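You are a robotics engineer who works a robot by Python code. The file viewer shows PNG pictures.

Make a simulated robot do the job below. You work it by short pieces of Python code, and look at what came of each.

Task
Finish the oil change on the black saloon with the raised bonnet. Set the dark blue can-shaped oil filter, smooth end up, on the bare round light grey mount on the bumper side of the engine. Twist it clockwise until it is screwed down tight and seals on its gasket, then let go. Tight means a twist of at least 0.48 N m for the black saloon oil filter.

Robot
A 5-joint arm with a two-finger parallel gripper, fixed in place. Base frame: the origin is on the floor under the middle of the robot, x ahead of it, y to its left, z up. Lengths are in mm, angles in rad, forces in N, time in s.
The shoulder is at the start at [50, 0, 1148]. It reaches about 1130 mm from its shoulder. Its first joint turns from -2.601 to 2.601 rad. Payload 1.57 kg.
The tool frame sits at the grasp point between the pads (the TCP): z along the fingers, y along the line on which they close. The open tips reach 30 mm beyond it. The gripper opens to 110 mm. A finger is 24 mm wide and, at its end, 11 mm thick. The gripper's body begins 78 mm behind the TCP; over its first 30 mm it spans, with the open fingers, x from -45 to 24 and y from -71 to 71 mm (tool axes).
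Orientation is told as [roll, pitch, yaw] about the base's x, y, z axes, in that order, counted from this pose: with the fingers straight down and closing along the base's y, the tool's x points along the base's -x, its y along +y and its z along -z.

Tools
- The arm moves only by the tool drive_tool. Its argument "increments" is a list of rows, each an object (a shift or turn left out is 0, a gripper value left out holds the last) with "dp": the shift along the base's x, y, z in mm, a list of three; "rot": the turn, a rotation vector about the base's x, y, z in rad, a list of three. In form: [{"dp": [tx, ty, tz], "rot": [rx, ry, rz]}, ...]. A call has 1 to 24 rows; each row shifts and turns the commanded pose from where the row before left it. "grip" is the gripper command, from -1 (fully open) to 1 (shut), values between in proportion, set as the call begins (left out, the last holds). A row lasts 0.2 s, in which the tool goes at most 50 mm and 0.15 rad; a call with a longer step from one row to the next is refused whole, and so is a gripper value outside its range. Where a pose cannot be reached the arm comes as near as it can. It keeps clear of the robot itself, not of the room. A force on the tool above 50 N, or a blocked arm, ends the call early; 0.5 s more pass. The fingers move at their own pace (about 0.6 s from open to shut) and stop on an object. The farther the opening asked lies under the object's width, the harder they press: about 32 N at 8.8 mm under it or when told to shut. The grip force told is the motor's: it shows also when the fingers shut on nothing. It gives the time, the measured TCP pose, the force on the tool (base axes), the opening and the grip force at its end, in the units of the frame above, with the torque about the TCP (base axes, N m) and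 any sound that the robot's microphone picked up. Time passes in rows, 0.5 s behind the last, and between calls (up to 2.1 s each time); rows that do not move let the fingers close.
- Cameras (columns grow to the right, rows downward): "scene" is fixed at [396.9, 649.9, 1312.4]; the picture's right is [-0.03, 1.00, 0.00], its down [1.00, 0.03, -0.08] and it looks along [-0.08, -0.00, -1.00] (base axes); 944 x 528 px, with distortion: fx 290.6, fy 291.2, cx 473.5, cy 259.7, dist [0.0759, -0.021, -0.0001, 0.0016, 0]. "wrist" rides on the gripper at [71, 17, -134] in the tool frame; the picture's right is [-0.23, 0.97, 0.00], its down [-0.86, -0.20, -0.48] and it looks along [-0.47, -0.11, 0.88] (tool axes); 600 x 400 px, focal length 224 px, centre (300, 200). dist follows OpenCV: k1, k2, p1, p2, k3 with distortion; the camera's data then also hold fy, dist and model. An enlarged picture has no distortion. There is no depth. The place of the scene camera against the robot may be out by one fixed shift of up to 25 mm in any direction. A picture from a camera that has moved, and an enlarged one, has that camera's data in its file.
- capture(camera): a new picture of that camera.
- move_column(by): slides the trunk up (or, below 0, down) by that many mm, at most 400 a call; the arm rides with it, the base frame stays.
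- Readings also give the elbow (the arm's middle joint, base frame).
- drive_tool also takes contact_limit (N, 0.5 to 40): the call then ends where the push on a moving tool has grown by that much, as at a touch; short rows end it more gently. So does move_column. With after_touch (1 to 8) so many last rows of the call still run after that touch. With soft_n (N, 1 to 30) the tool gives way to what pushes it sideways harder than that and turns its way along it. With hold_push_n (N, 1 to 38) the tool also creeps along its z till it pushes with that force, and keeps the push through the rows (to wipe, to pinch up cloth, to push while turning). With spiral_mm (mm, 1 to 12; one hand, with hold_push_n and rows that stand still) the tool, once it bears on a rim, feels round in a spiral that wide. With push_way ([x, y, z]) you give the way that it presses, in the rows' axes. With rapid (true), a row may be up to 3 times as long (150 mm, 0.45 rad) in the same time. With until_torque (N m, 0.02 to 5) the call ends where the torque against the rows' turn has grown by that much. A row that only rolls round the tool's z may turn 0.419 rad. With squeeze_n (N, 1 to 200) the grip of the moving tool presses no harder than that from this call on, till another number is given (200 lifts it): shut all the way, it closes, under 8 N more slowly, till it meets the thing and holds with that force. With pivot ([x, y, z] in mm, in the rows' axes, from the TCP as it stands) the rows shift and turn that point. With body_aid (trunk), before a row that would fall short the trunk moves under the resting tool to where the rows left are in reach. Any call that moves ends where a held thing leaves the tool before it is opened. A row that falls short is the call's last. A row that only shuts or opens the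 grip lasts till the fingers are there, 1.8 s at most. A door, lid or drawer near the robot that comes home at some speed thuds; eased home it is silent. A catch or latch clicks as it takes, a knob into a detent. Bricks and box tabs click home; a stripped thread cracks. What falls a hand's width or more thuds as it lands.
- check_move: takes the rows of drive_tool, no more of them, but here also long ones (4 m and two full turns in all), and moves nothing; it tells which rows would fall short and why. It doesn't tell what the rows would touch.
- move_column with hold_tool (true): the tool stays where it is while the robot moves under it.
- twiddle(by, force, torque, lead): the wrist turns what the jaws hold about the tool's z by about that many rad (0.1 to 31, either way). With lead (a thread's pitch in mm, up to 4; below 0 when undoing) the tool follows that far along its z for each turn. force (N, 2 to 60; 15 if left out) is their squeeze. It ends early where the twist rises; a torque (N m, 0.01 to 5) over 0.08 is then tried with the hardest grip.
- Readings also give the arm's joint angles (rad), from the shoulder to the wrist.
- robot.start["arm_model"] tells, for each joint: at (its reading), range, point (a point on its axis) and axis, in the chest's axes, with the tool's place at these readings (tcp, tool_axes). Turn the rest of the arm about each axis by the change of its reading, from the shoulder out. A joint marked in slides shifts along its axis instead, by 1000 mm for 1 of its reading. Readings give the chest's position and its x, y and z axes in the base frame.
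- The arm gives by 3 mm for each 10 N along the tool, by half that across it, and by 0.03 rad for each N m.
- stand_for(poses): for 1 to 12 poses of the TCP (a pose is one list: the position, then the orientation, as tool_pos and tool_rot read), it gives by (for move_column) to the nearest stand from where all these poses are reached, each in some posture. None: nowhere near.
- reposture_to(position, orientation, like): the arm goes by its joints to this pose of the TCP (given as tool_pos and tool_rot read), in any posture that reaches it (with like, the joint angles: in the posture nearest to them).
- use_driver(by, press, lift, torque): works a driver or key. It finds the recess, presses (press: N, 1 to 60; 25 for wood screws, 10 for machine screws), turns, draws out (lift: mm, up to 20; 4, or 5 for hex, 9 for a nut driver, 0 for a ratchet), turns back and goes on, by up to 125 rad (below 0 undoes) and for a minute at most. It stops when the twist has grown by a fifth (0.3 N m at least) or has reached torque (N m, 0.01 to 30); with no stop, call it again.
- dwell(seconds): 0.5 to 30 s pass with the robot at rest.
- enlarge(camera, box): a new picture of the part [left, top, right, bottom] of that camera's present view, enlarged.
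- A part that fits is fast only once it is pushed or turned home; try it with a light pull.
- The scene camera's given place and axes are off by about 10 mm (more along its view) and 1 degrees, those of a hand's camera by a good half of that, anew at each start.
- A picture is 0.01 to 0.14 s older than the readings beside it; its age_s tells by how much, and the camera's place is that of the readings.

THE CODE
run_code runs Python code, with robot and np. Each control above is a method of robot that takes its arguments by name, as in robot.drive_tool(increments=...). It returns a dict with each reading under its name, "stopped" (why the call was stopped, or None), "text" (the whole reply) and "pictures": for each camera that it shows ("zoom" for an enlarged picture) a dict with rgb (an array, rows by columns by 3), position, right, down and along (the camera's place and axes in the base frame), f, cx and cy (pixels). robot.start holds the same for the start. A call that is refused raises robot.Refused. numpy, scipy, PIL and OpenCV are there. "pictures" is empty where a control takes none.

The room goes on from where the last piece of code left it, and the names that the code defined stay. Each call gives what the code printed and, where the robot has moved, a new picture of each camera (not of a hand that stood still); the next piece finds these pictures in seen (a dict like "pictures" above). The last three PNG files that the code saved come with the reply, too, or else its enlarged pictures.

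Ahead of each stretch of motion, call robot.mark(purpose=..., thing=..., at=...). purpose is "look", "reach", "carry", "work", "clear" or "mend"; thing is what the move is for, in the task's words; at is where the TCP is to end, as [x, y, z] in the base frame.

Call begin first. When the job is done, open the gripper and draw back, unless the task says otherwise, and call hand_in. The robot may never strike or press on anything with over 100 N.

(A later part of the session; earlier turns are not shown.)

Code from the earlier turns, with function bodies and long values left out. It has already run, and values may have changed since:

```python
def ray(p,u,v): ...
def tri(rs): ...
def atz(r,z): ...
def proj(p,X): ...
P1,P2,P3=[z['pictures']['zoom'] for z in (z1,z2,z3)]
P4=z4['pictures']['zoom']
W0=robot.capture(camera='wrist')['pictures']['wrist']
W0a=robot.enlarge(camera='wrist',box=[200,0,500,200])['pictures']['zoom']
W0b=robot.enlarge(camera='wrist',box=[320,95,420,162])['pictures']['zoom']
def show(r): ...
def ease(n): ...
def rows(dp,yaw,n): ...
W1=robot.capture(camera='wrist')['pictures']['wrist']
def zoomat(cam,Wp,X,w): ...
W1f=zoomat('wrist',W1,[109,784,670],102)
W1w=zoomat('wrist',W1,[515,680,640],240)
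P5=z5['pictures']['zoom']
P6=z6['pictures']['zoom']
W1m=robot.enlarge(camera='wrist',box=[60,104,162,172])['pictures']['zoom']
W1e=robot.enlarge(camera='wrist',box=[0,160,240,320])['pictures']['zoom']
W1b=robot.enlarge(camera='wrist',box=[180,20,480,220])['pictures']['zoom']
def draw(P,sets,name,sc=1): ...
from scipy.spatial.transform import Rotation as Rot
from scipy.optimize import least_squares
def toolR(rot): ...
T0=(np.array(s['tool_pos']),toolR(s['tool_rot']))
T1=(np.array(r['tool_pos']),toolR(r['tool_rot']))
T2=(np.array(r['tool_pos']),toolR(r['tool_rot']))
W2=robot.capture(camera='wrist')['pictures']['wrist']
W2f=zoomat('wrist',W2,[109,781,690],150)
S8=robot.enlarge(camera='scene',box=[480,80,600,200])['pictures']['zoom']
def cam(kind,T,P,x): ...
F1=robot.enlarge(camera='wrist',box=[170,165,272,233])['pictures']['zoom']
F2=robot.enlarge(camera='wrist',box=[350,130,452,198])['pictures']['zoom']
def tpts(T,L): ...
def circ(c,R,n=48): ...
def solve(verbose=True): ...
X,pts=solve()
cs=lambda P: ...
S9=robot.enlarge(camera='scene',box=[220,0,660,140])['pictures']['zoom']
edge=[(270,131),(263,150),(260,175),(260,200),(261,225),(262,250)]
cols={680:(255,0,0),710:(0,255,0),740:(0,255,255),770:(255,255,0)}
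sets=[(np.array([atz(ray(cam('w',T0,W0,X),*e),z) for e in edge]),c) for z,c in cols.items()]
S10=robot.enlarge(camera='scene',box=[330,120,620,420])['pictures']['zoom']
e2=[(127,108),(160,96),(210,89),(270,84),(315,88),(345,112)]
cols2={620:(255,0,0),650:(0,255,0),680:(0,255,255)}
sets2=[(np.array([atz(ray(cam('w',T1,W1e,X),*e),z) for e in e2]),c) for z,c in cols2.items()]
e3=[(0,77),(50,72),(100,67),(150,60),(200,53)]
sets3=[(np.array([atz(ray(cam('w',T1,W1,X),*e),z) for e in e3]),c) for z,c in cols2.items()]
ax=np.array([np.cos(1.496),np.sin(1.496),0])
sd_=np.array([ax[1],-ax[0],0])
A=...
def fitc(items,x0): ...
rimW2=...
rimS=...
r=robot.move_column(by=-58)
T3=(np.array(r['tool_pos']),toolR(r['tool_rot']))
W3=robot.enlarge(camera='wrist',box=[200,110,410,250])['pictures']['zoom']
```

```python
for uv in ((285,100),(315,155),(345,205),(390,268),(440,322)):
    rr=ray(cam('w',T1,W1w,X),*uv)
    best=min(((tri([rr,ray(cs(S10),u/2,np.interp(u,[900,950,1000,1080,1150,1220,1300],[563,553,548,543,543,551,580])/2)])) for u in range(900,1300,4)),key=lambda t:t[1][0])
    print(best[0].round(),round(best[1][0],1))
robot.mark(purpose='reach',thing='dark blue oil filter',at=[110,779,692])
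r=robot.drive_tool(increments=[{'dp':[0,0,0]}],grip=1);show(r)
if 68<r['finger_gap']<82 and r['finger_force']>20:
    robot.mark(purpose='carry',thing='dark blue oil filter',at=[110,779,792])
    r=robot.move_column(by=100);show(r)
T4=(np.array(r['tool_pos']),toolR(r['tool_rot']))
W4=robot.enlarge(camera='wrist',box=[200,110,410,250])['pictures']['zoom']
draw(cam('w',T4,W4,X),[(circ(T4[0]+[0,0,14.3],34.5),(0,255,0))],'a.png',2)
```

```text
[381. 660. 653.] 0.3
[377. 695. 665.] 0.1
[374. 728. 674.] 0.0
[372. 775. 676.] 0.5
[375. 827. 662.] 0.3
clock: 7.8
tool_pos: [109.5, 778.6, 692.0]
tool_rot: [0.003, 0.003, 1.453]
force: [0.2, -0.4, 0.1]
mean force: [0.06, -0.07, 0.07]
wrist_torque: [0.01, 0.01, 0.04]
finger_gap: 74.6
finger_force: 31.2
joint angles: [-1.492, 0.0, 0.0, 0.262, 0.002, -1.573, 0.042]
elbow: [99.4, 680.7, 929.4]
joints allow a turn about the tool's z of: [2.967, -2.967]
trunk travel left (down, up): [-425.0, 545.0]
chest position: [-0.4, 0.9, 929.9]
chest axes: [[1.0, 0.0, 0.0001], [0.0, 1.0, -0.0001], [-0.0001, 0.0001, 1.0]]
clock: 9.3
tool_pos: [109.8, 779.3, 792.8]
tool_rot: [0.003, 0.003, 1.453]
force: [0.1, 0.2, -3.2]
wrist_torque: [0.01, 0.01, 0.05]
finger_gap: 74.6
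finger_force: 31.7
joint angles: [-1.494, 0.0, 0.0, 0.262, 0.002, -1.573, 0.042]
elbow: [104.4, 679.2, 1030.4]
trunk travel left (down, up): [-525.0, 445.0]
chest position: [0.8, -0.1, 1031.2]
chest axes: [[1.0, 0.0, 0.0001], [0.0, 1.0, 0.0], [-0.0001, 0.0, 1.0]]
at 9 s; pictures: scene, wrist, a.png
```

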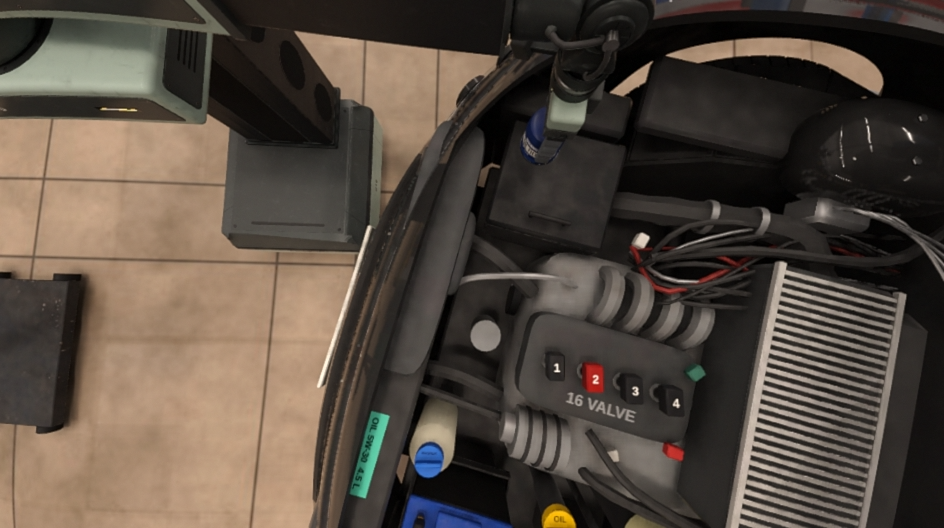

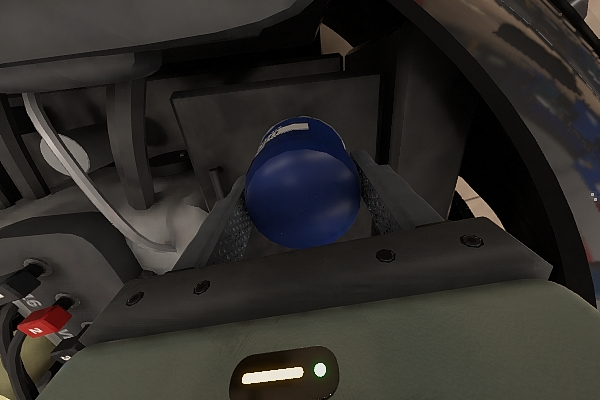

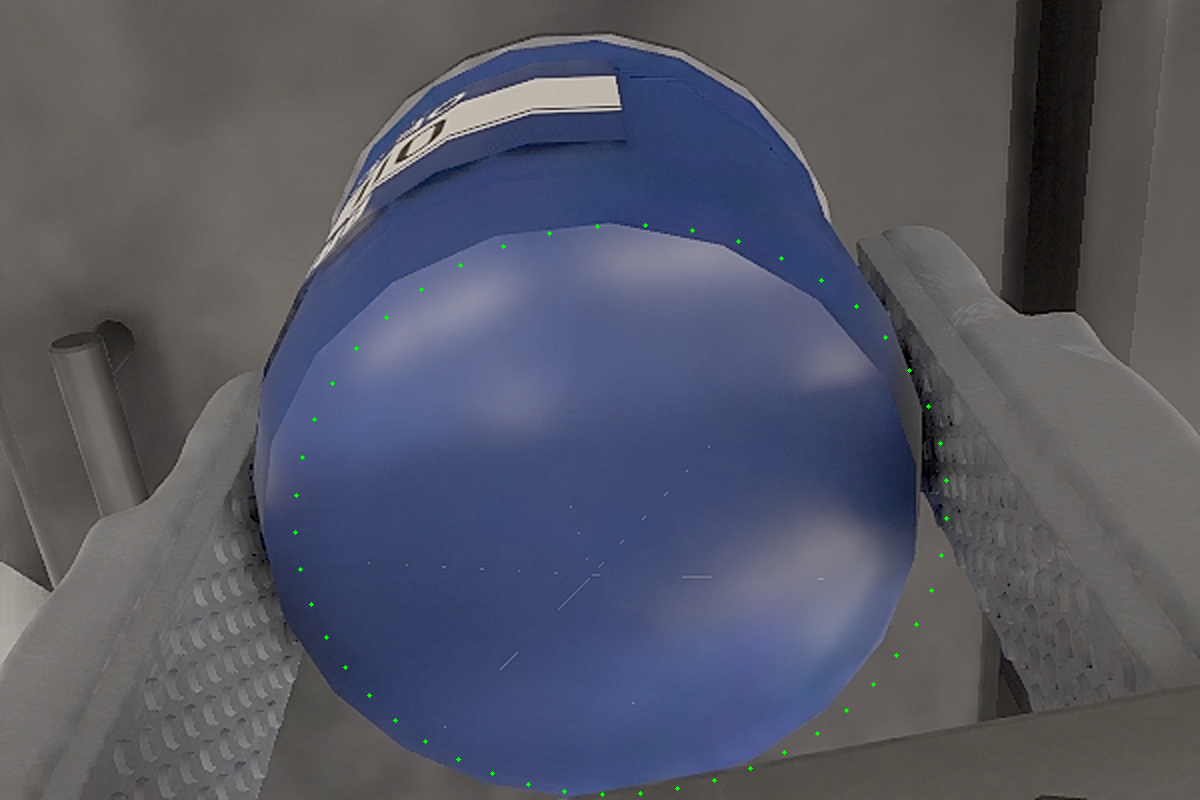

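```python
R=rows([530-110.2,689-779,0],2.32,17)
print(robot.check_move(increments=R)['text'])
robot.mark(purpose='carry',thing='dark blue oil filter',at=[530,689,792])
r=robot.drive_tool(increments=R);show(r)
T5=(np.array(r['tool_pos']),toolR(r['tool_rot']))
W5=robot.capture(camera='wrist')['pictures']['wrist']
W5m=zoomat('wrist',W5,[530,689,521],102)
W5f=robot.enlarge(camera='wrist',box=[200,110,410,250])['pictures']['zoom']
draw(cam('w',T5,W5m,X),[(circ(pts['mount'],41),(0,255,0))],'a.png',2)
draw(W5,[],'b.png',2)
```

```text
every row is in reach
clock: 13.2
tool_pos: [531.2, 689.7, 792.2]
tool_rot: [0.005, -0.002, -2.514]
force: [-0.7, 0.3, -3.1]
wrist_torque: [-0.07, -0.03, -0.01]
finger_gap: 74.6
finger_force: 31.8
joint angles: [-0.963, 0.0, 0.0, 0.321, -0.003, -1.574, -2.805]
elbow: [470.7, 609.4, 1029.4]
joints allow a turn about the tool's z of: [5.76, -0.175]
trunk travel left (down, up): [-525.0, 445.0]
chest position: [-0.8, 0.1, 1030.3]
chest axes: [[1.0, 0.0, -0.0001], [0.0, 1.0, -0.0002], [0.0001, 0.0002, 1.0]]
at 13 s; pictures: scene, wrist, a.png, b.png
```

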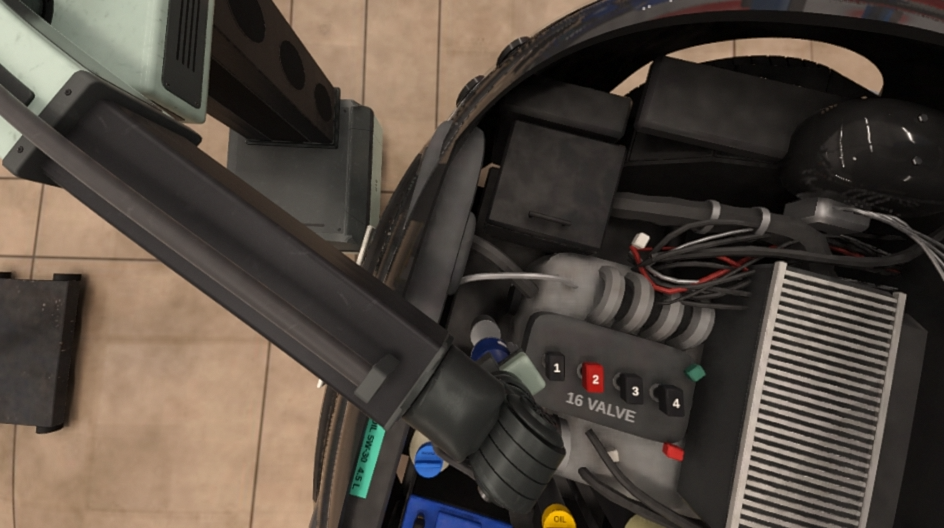

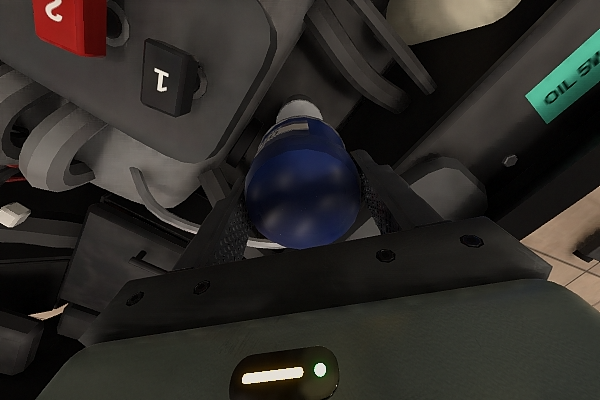

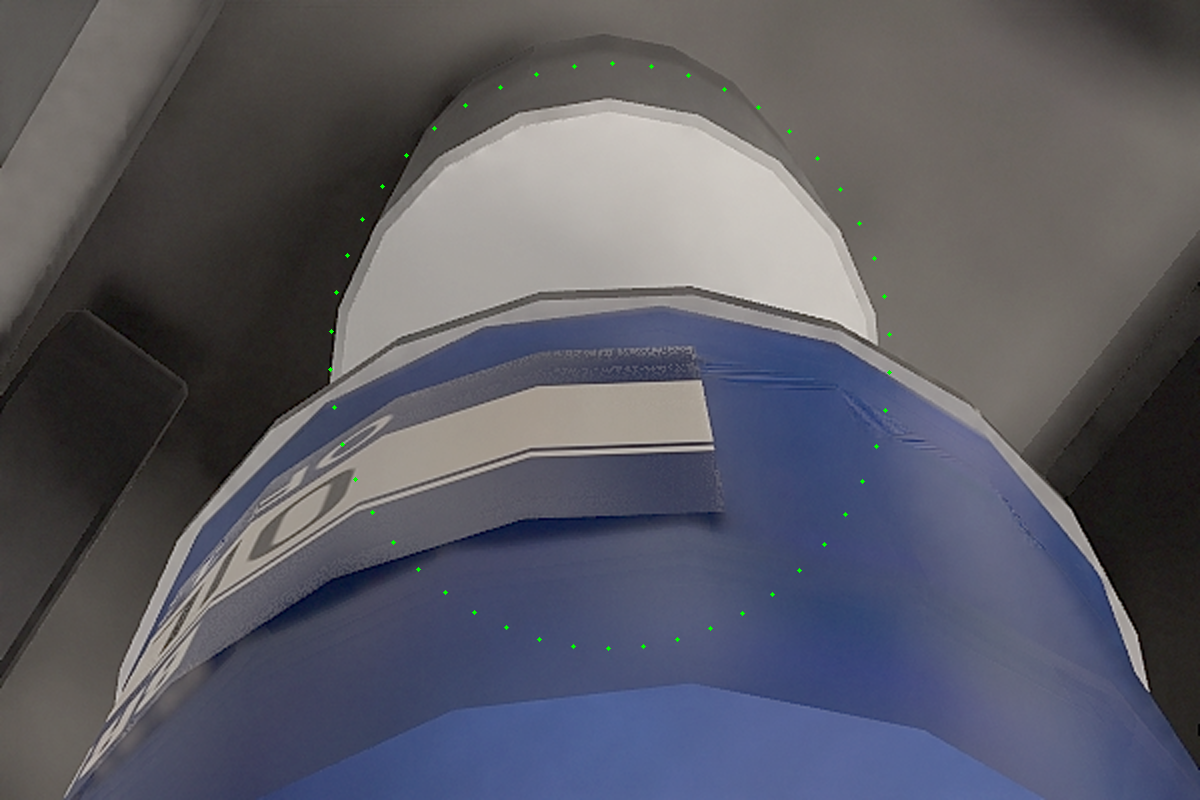

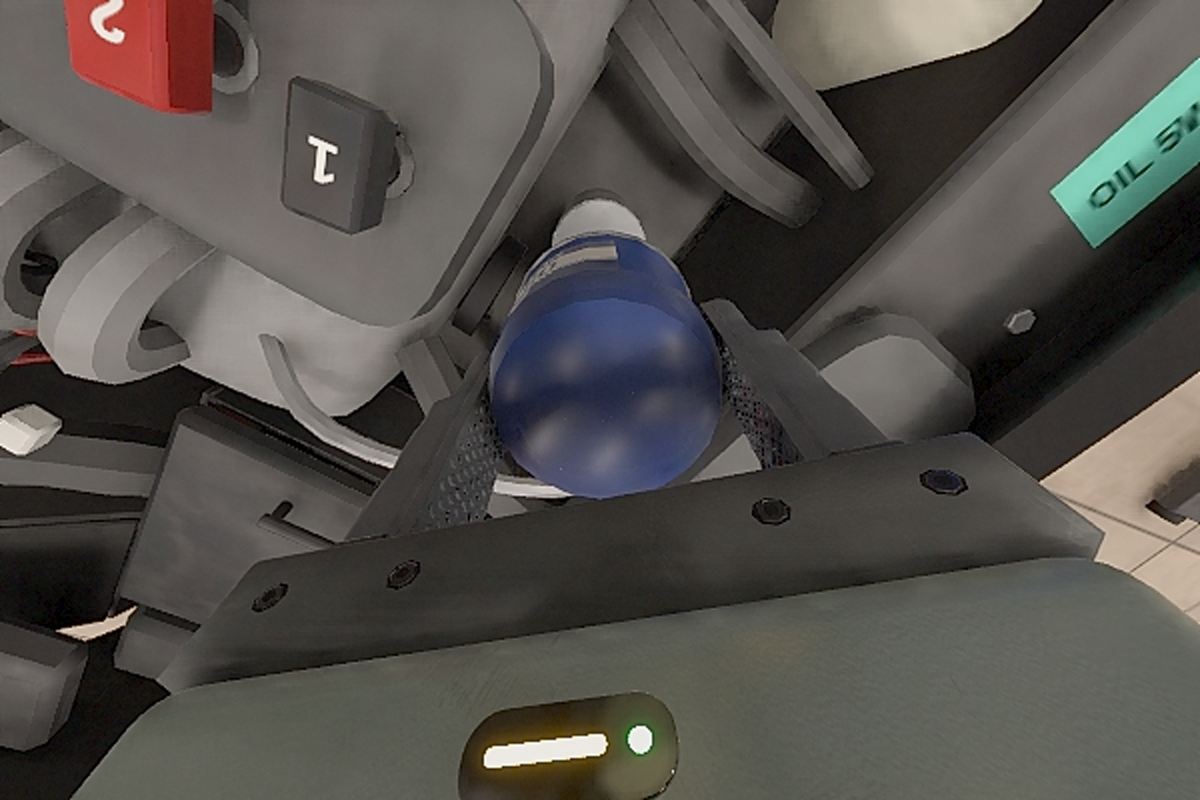

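```python
S11=robot.enlarge(camera='scene',box=[450,305,540,390])['pictures']['zoom']
W5p=robot.enlarge(camera='wrist',box=[20,0,230,140])['pictures']['zoom']
S12=robot.enlarge(camera='scene',box=[530,330,620,415])['pictures']['zoom']
draw(cs(S11),[(circ(pts['mount'],41),(0,255,0)),(circ(T5[0]+[0,0,-60],39),(255,0,0))],'a.png',2)
draw(W5p,[],'b.png',2);draw(S12,[],'c.png',1)
```

```text
at 13 s; pictures: a.png, b.png, c.png
```

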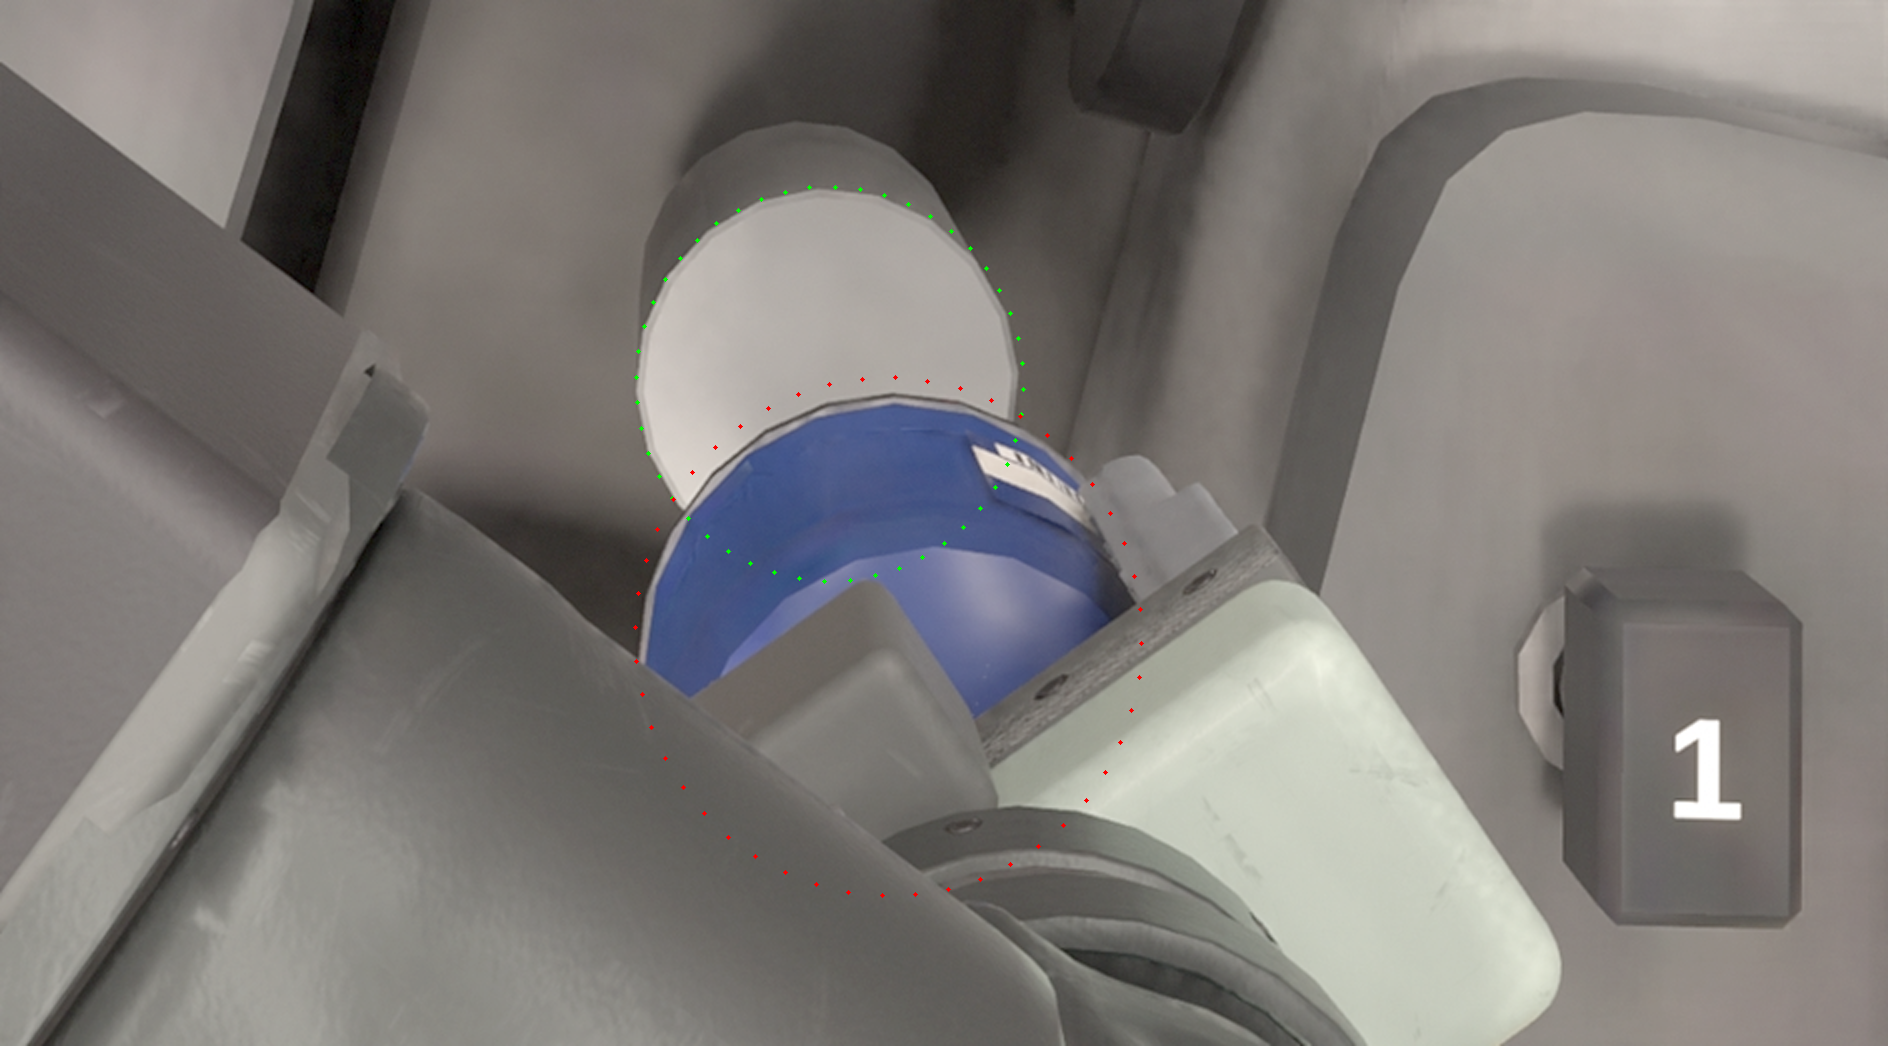

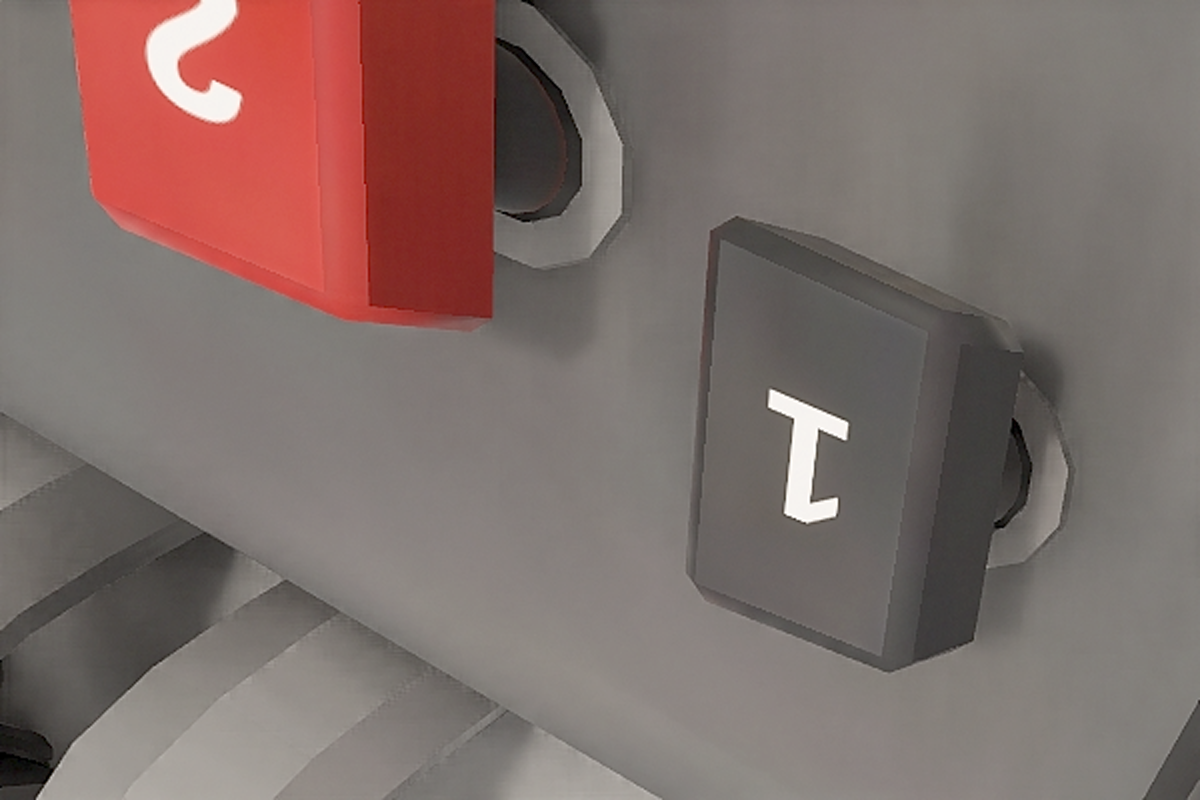

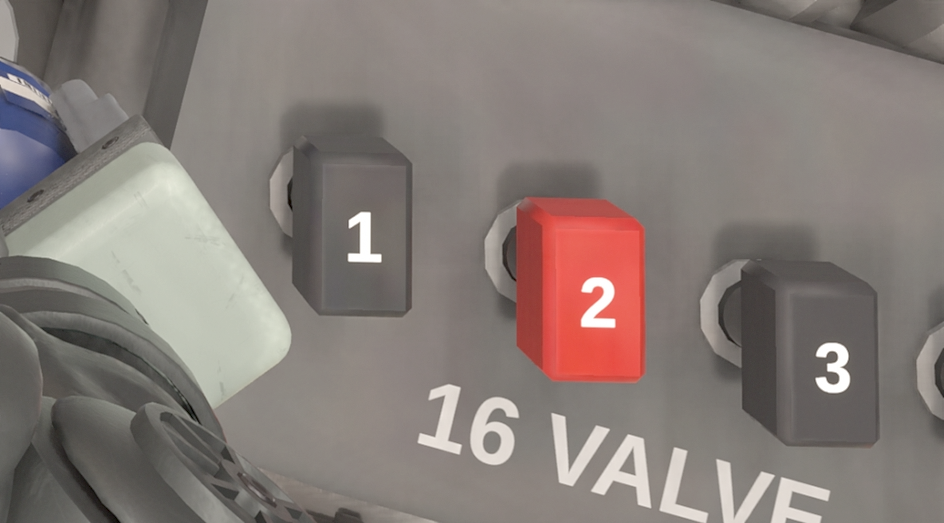

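```python
TS=[T0,T1,T2,T3,T4,T5];WS=[W0,W1,W2,W3,W4,W5]
def camR(P): return np.stack([P['right'],P['down'],P['along']],1)
h=lambda L:np.array(L,float)/2
PT={
'ftop':[(-1,P1,490,215),(0,W0b,334,235),(1,W1f,293,195),(2,W2f,309,213),(3,W3,299,288)],
'A':[(-1,S8,366.5,171),(0,W0a,263.5,118),(1,W1b,347.5,104.5),(2,W2,390.5,69)],
'B':[(-1,P6,399.5,403),(0,W0a,245.5,394.5),(1,W1b,50.5,140.5),(2,W2,149,98)],
'C':[(-1,S8,843,297.5),(0,W0,499.5,61),(1,W1,353,213)],
'D':[(-1,P6,613,461),(1,W1,242,222.5)],
'p1':[(-1,S11,855,384),(1,W1e,183,195),(5,W5p,401,231)],
'p1a':[(-1,S11,870.5,409.5),(5,W5p,385,195)],
'p1b':[(-1,S11,812,312),(5,W5p,440,327)],
'p2':[(-1,S12,598,303),(1,W1e,241,272)],
'p2a':[(-1,S12,559,226),(5,W5p,162,145.5)],
}
mountW5=h([(331,372),(337,311),(377,228),(440,157),(521,113),(610,98),(700,114),(780,159),(840,230),(877,316)])
mountS=h([(637,392),(643,333),(667,277),(707,231),(760,201),(820,188),(880,194),(935,219),(978,260),(1007,314),(1019,373),(649,452),(678,505)])
mountW1=[(185,150),(194,120),(215,101),(246,94),(284,98),(324,114),(190,184),(207,219),(235,252),(271,281),(311,299),(349,304),(381,295),(402,274),(410,245)]
baseW5=h([(117,672),(183,528),(275,422),(397,339),(540,292),(692,286),(843,324),(978,408),(1072,505),(1138,637)])
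baseS=h([(640,655),(652,577),(689,508),(746,446),(820,408),(896,393),(972,402),(1040,436)])
topW4=h([(268,537),(273,443),(316,355),(392,283),(495,237),(610,223),(724,245),(820,300),(886,380),(917,471),(915,562),(883,645),(826,713),(289,622),(335,694),(402,748),(481,784)])
topW3=h([(268,537),(275,443),(319,356),(397,284),(500,238),(616,224),(729,246),(824,301),(891,381),(922,472),(920,562),(887,646),(289,622),(337,694),(405,749),(486,785)])
topS=h([(937,546),(1003,555),(1063,585),(1110,625),(727,657)])
def BA(extra_mount=[],verbose=False):
    n=len(TS)
    c0=np.mean([T[1].T@(W['position']-T[0]) for T,W in zip(TS,WS)],0)
    R0=Rot.from_matrix([T[1].T@camR(W) for T,W in zip(TS,WS)]).mean().as_matrix()
    names=list(PT)
    o1=19;o2=o1+6*n;o3=o2+3*len(names)
    x0=np.concatenate([X[:19],np.zeros(6*n)]+[tri([ray(*o[1:]) for o in PT[k]])[0] for k in names]+[[530,689,521,40, 0,0,58,39, 0,0,-14,34.5, 110,779,706]])
    def pose(x,i):
        d=x[o1+6*i:o1+6*i+6];return TS[i][0]+d[:3],Rot.from_rotvec(d[3:]).as_matrix()@TS[i][1]
    def C(x,i,P):
        if i<0:return cam('s',None,P,x)
        p,Rm=pose(x,i);Q=dict(P);Q['position']=p+Rm@(c0+x[6:9]);M=Rm@Rot.from_rotvec(x[9:12]).as_matrix()@R0
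        Q['right'],Q['down'],Q['along']=M.T;return Q
    def res(x):
        out=[x[0:3]/15,x[3:6]/0.015,x[6:9]/5,x[9:12]/0.009]
        a,zt,xs,y1,y2,zs,yf=x[12:19]
        out.append([(a-11)/2,(zt-30)/1,(xs-22)/3,(zs+86)/6,(yf-55.8)/0.7])
        for i in range(n):
            d=x[o1+6*i:o1+6*i+6];out+= [d[:3]/0.7,d[3:]/0.002]
            p,Rm=pose(x,i);out+=[(p+Rm@c0-WS[i]['position'])/1.3,Rot.from_matrix(Rm@R0@camR(WS[i]).T).as_rotvec()/0.0025]
        def tp(i,j,P,Y,u,v,sg):
            p,Rm=pose(x,j);out.append((proj(C(x,i,P),p+Rm@np.array(Y))-[u,v])/P['f']/sg)
        for W,Y,u,v in ((F1,(a,-yf,zt),345,83.5),(F1,(-a,-yf,zt),409,234),(F2,(a,yf,zt),145,100),(F2,(-a,yf,zt),153.5,264)): tp(2,2,W,Y,u,v,0.004)
        for Y,u,v in (((xs,-y2,zs),134.5,298.5),((xs,-y1,zs),201.5,287),((xs,y1,zs),385.5,255.5),((xs,y2,zs),472,240.5)): tp(2,2,W2,Y,u,v,0.012)
        for Y,u,v in (((-a,-yf,zt),238,388),((-a,yf,zt),607,398)): tp(-1,0,P4,Y,u,v,0.003)
        for k,nm in enumerate(names):
            for i,P,u,v in PT[nm]:
                out.append((proj(C(x,i,P),x[o2+3*k:o2+3*k+3])-[u,v])/max(0.8,P['f']*0.0007))
        m=x[o3:o3+4];b=x[o3+4:o3+8];t=x[o3+8:o3+12];f=x[o3+12:o3+15]
        def ci(i,P,uv,c,j=None,sg=0.5):
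            Q=C(x,i,P)
            for u,v in uv:
                o,d=ray(Q,u,v)
                if j is not None:
                    p,Rm=pose(x,j);o=Rm.T@(o-p);d=Rm.T@d
                q=atz((o,d),c[2]);out.append([(np.hypot(*(q[:2]-c[:2]))-c[3])/sg])
        ci(5,W5m,mountW5,m);ci(-1,S11,mountS,m);ci(1,W1m,mountW1,m,sg=0.8)
        for i,P,uv in extra_mount: ci(i,P,uv,m)
        ci(5,W5m,baseW5,b,5);ci(-1,S11,baseS,b,5)
        ci(4,W4,topW4,t,4);ci(-1,S11,topS,t,5,0.8)
        ft=np.r_[f,t[3]]
        ci(3,W3,topW3,ft);ci(2,W2f,rimW2,ft);ci(-1,P1,rimS,ft,sg=1)
        out.append([t[1]/0.4,(b[0]-t[0])/0.5,(b[1]-t[1])/0.5,(pose(x,3)[0][2]-t[2]-f[2])/0.5])
        out.append((f[:2]-x[o2:o2+2])/0.2)
        zs_=x[o2+3:o2+15].reshape(4,3)[:,2];out.append((zs_-zs_.mean())/0.7)
        out.append([(pose(x,3)[0][2]-b[2]-zs_.mean()-3)/2])
        return np.concatenate([np.ravel(o) for o in out])
    sol=least_squares(res,x0,x_scale='jac');x=sol.x
    cov=np.linalg.inv(sol.jac.T@sol.jac);sd=np.sqrt(np.diag(cov))
    print('cost',sol.cost,len(sol.fun),len(x));print('scene',x[:6]);print('wrist',x[6:12],sd[6:12])
    for k,nm in enumerate(names):print(nm,x[o2+3*k:o2+3*k+3].round(1))
    print('mount',x[o3:o3+4],sd[o3:o3+4]);print('base',x[o3+4:o3+8],sd[o3+4:o3+8]);print('top',x[o3+8:o3+12])
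    p,Rm=pose(x,n-1);bc=p+Rm@x[o3+4:o3+7]
    print('pose',p,Rm[:,2],'base centre',bc,'mount-base',x[o3:o3+3]-bc)
    return x,(lambda i,P:C(x,i,P)),x[o3:o3+4],bc
XB,CB,M,bc=BA()
```

```text
cost 29.433716021795227 303 100
scene [-11.485  -0.443  -6.922   0.004  -0.004   0.001]
wrist [-4.842 -3.736  4.372 -0.004 -0.001  0.002] [0.603 0.393 1.333 0.002 0.002 0.002]
ftop [110.2 778.8 711.6]
A [  1.9 743.4 629. ]
B [237.9 685.1 629. ]
C [ 64.8 999.3 629. ]
D [301.2 942.7 628.9]
p1 [548.  818.4 720.3]
p1a [555.4 823.  721. ]
p1b [526.3 805.  720.1]
p2 [566.9 891.7 718.9]
p2a [543.9 879.7 718.1]
mount [527.326 688.564 524.204  40.245] [0.736 0.732 2.055 0.158]
base [ 0.824 -0.3   61.062 40.134] [0.441 0.298 1.925 0.206]
top [  0.665   0.034 -14.493  34.071]
pose [531.034 689.789 792.422] [ 0.002 -0.005 -1.   ] base centre [531.623 690.214 731.358] mount-base [  -4.297   -1.65  -207.153]
at 13 s; pictures: none, as the robot has not moved
```

```python
print('sticker',tri([ray(CB(-1,P5),242,452),ray(CB(5,W5),525.5,96.5)]),tri([ray(CB(-1,P5),205,444),ray(CB(5,W5),547.5,123.5)]))
W5r=robot.enlarge(camera='wrist',box=[390,100,600,260])['pictures']['zoom']
cols={680:(255,0,0),710:(0,255,0),740:(0,255,255),770:(255,255,0)}
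e=[(500,222),(550,183),(600,144)]
e2=[(521,238),(560,208),(600,178)]
sets=[(np.array([atz(ray(CB(5,W5),*q),z) for q in e+e2]),c) for z,c in cols.items()]
print(sets[1][0].round())
draw(CB(-1,S10),sets,'a.png',2);draw(CB(5,W5r),sets,'b.png',2)
```

```text
sticker (array([671.214, 481.857, 654.768]), [np.float64(0.004419170036718626), np.float64(0.004419170036489196)]) (array([657.381, 448.966, 668.934]), [np.float64(0.8240626204811909), np.float64(0.8240626204812196)])
[[547. 449. 710.]
 [604. 438. 710.]
 [652. 430. 710.]
 [539. 407. 710.]
 [587. 401. 710.]
 [628. 395. 710.]]
at 13 s; pictures: a.png, b.png
```

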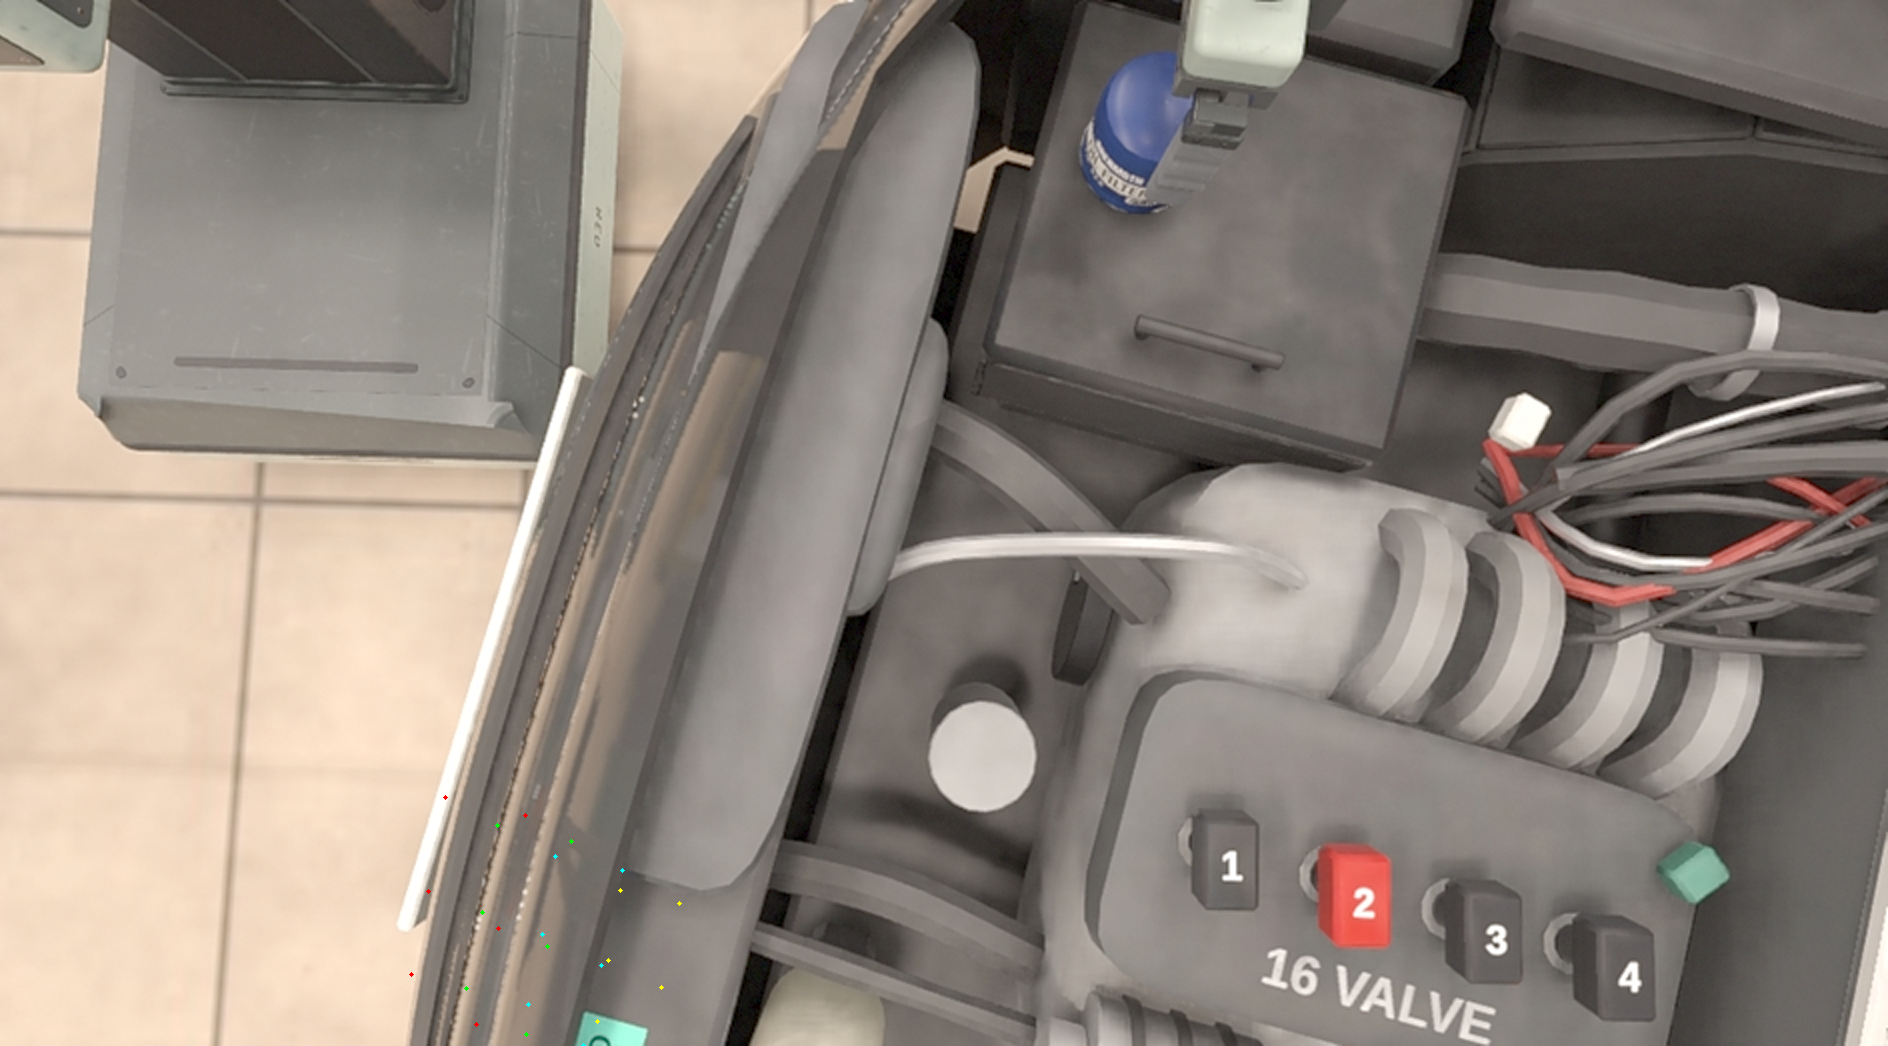

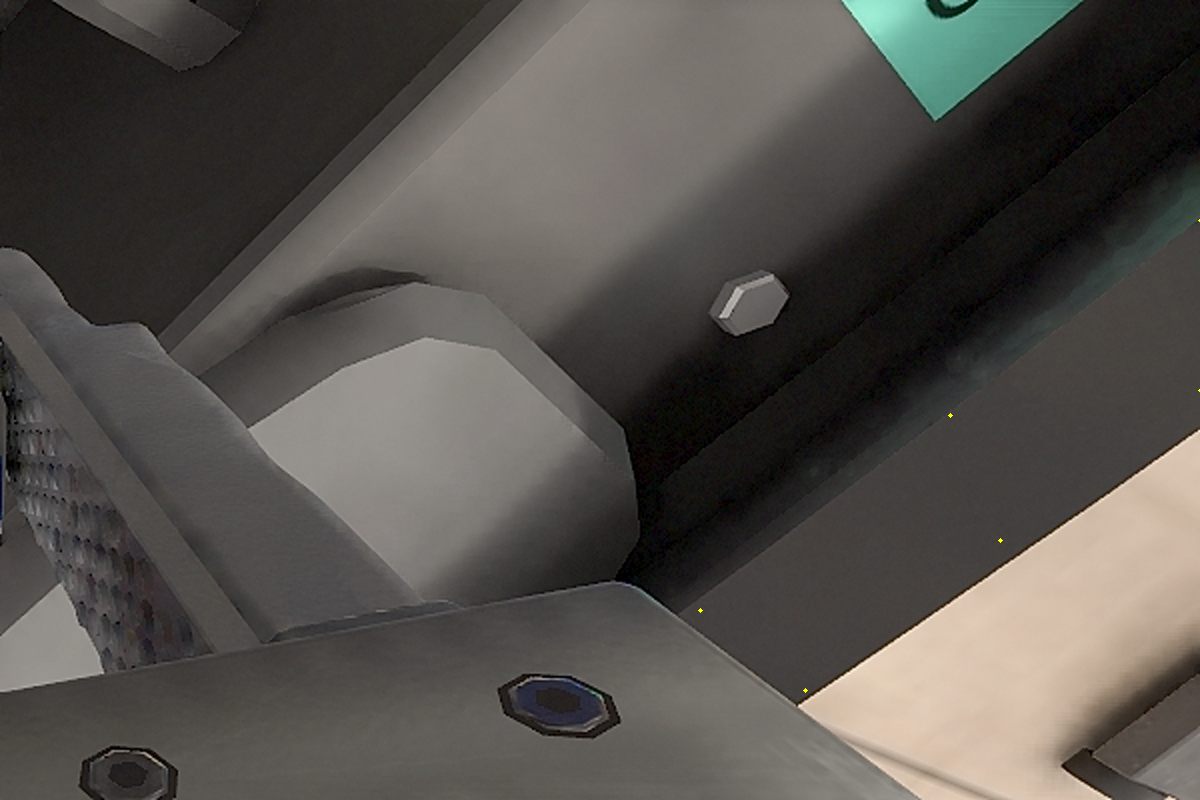

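```python
robot.mark(purpose='carry',thing='dark blue oil filter',at=[527,688,617])
r=robot.drive_tool(increments=[{'dp':[-4.3,-1.6,0]}]);print(r['tool_pos'],r['tool_rot'])
r=robot.move_column(by=-175);show(r)
T6=(np.array(r['tool_pos']),toolR(r['tool_rot']))
W6=robot.capture(camera='wrist')['pictures']['wrist']
W6m=robot.enlarge(camera='wrist',box=[240,95,366,179])['pictures']['zoom']
S13=robot.enlarge(camera='scene',box=[445,300,535,385])['pictures']['zoom']
TS.append(T6);WS.append(W6)
XB,CB,M,bc=BA()
draw(CB(6,W6m),[(circ(M[:3],M[3]),(0,255,0)),(circ(bc,40.1),(255,0,0))],'a.png',2)
draw(CB(-1,S13),[(circ(M[:3],M[3]),(0,255,0)),(circ(bc,40.1),(255,0,0))],'b.png',2)
```

```text
[524.6, 687.7, 792.7] [0.005, 0.0, -2.515]
clock: 16.2
tool_pos: [525.5, 687.5, 619.0]
tool_rot: [0.003, -0.002, -2.515]
force: [0.2, -0.3, -2.1]
wrist_torque: [0.01, 0.0, 0.03]
finger_gap: 74.6
finger_force: 31.1
joint angles: [-0.967, 0.0, 0.0, 0.316, -0.003, -1.573, -2.8]
elbow: [468.4, 607.2, 857.6]
trunk travel left (down, up): [-350.0, 620.0]
chest position: [0.6, -0.3, 855.2]
chest axes: [[1.0, 0.0, -0.0002], [0.0, 1.0, -0.0002], [0.0002, 0.0002, 1.0]]
cost 30.246130596526676 315 106
scene [-11.482  -0.445  -6.901   0.004  -0.004   0.001]
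wrist [-4.951 -3.712  4.228 -0.004 -0.001  0.002] [0.603 0.392 1.333 0.002 0.002 0.002]
ftop [110.2 778.9 711.6]
A [  1.9 743.4 629. ]
B [237.9 685.1 629.1]
C [ 64.8 999.4 629. ]
D [301.2 942.7 628.9]
p1 [547.9 818.4 720.4]
p1a [555.4 823.  721.1]
p1b [526.3 805.  720.1]
p2 [566.9 891.7 718.9]
p2a [543.9 879.7 718.1]
mount [527.315 688.564 524.255  40.243] [0.736 0.732 2.054 0.158]
base [ 0.84  -0.296 61.05  40.132] [0.441 0.298 1.925 0.206]
top [  0.677   0.031 -14.5    34.07 ]
pose [525.61  687.621 618.809] [ 0.001 -0.004 -1.   ] base centre [526.17  688.093 557.757] mount-base [  1.146   0.471 -33.502]
at 16 s; pictures: scene, wrist, a.png, b.png
```

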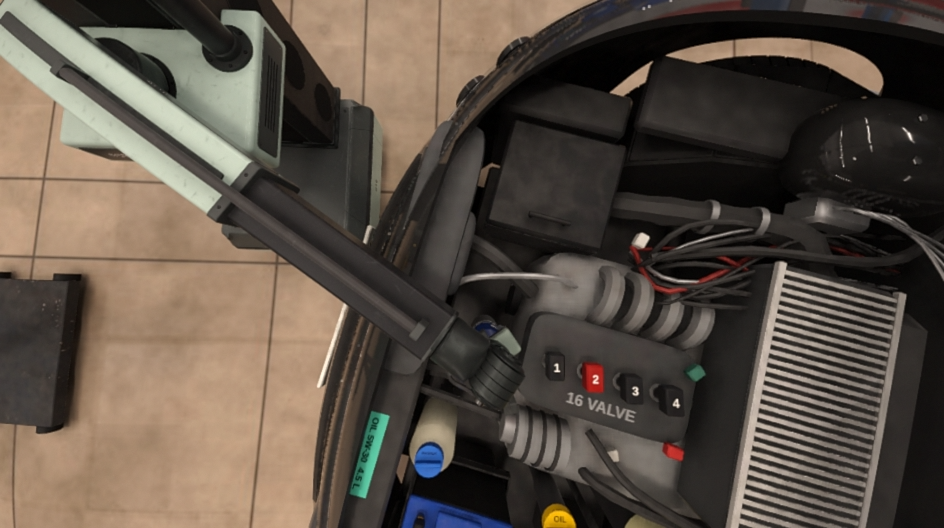

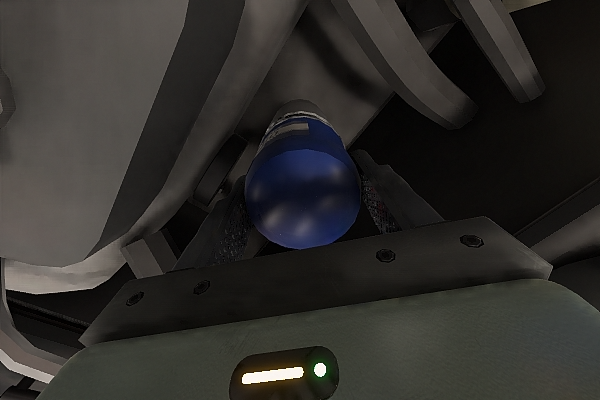

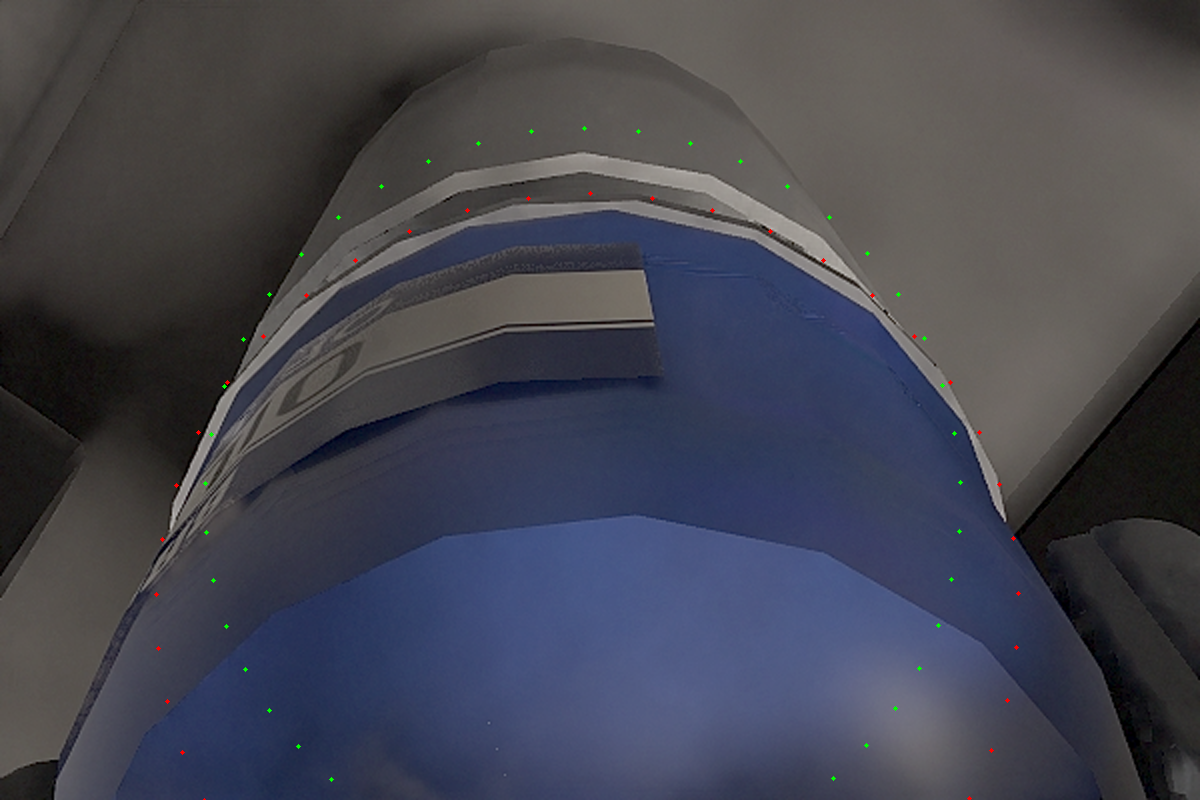

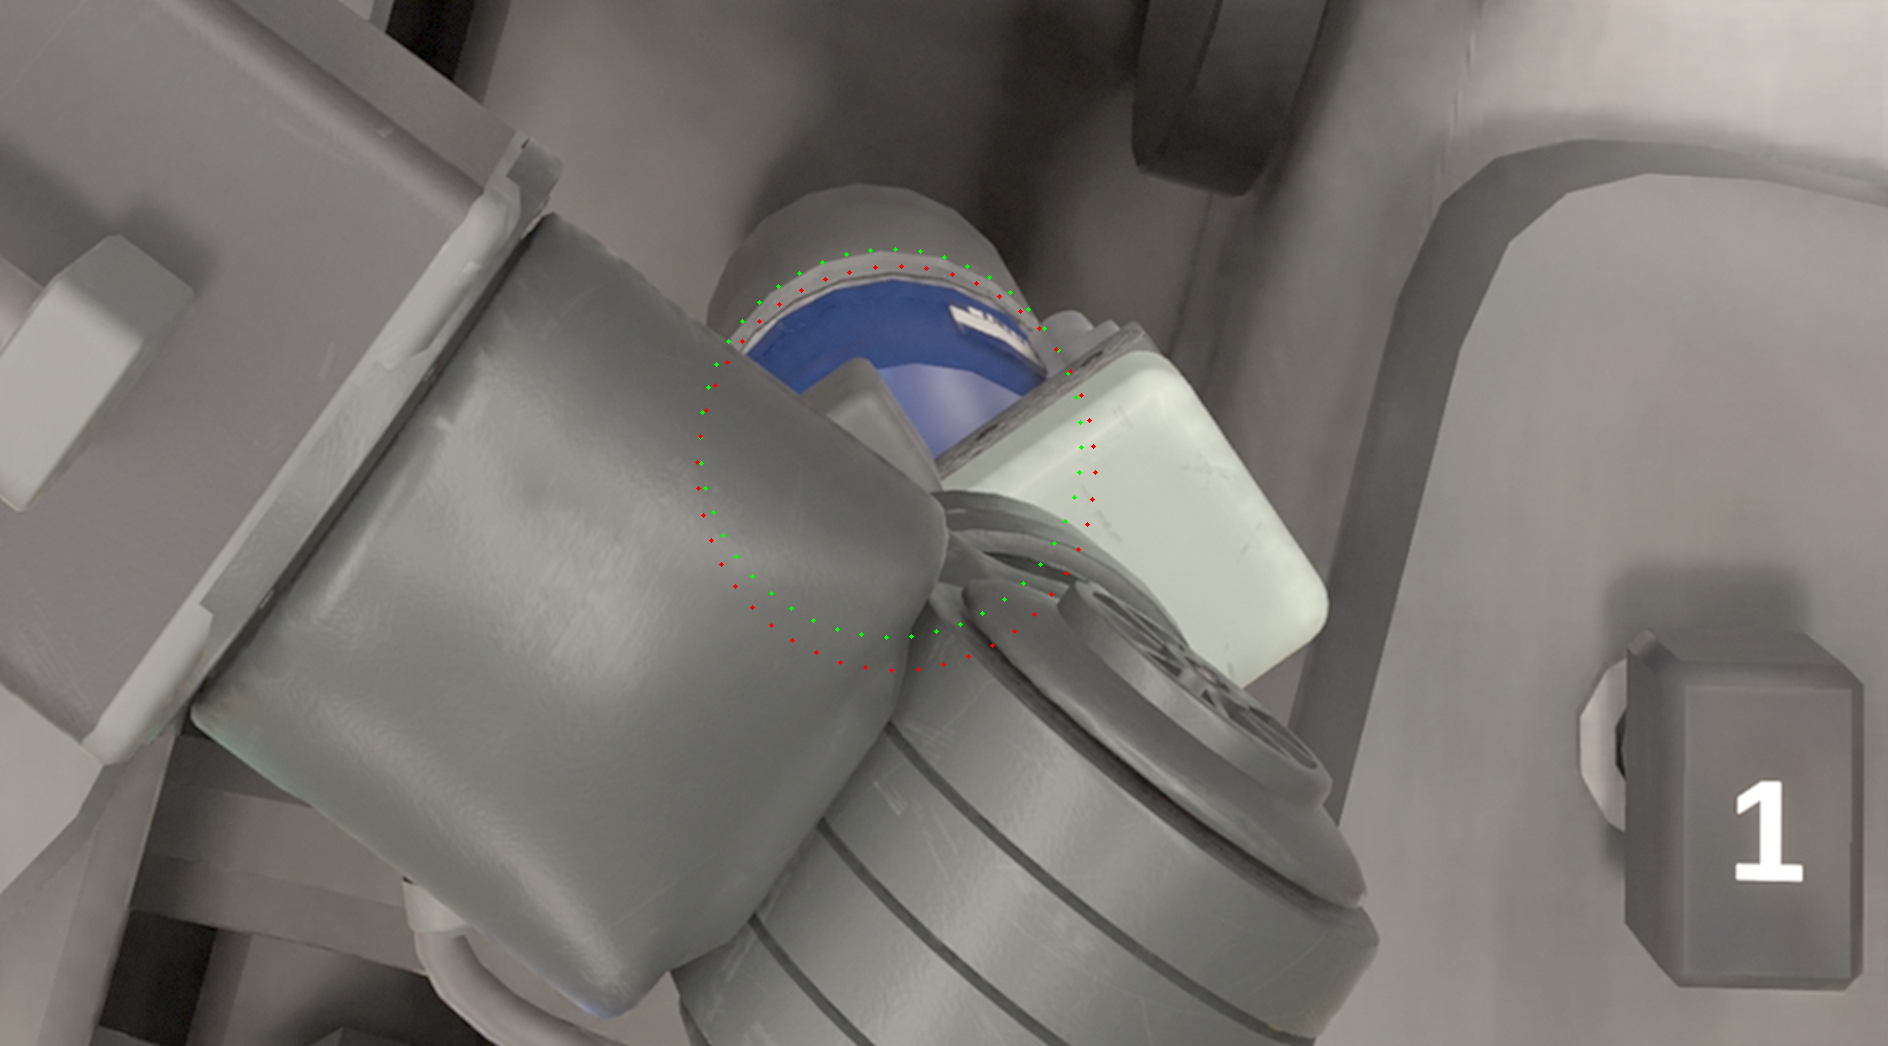

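```python
robot.mark(purpose='carry',thing='dark blue oil filter',at=[526,688,586])
r=robot.move_column(by=-37,contact_limit=6);show(r)
T7=(np.array(r['tool_pos']),toolR(r['tool_rot']))
W7m=robot.enlarge(camera='wrist',box=[240,95,366,179])['pictures']['zoom']
S14=robot.enlarge(camera='scene',box=[445,300,535,385])['pictures']['zoom']
draw(W7m,[],'a.png',2);draw(S14,[],'b.png',2)
```

```text
clock: 18.2
tool_pos: [525.9, 688.2, 599.2]
tool_rot: [0.004, -0.003, -2.521]
force: [-1.6, -1.6, -15.0]
wrist_torque: [0.01, 0.04, -0.07]
finger_gap: 74.6
finger_force: 31.4
joint angles: [-0.967, 0.0, 0.0, 0.316, -0.002, -1.574, -2.796]
elbow: [468.8, 604.1, 836.6]
trunk travel left (down, up): [-333.0, 637.0]
chest position: [1.4, 0.7, 839.1]
chest axes: [[1.0, 0.0, -0.0007], [0.0, 1.0, -0.0009], [0.0007, 0.0009, 1.0]]
stopped: the force on the tool changed by as much as was asked; the commanded pose is now the measured one
at 18 s; pictures: scene, wrist, a.png, b.png
```

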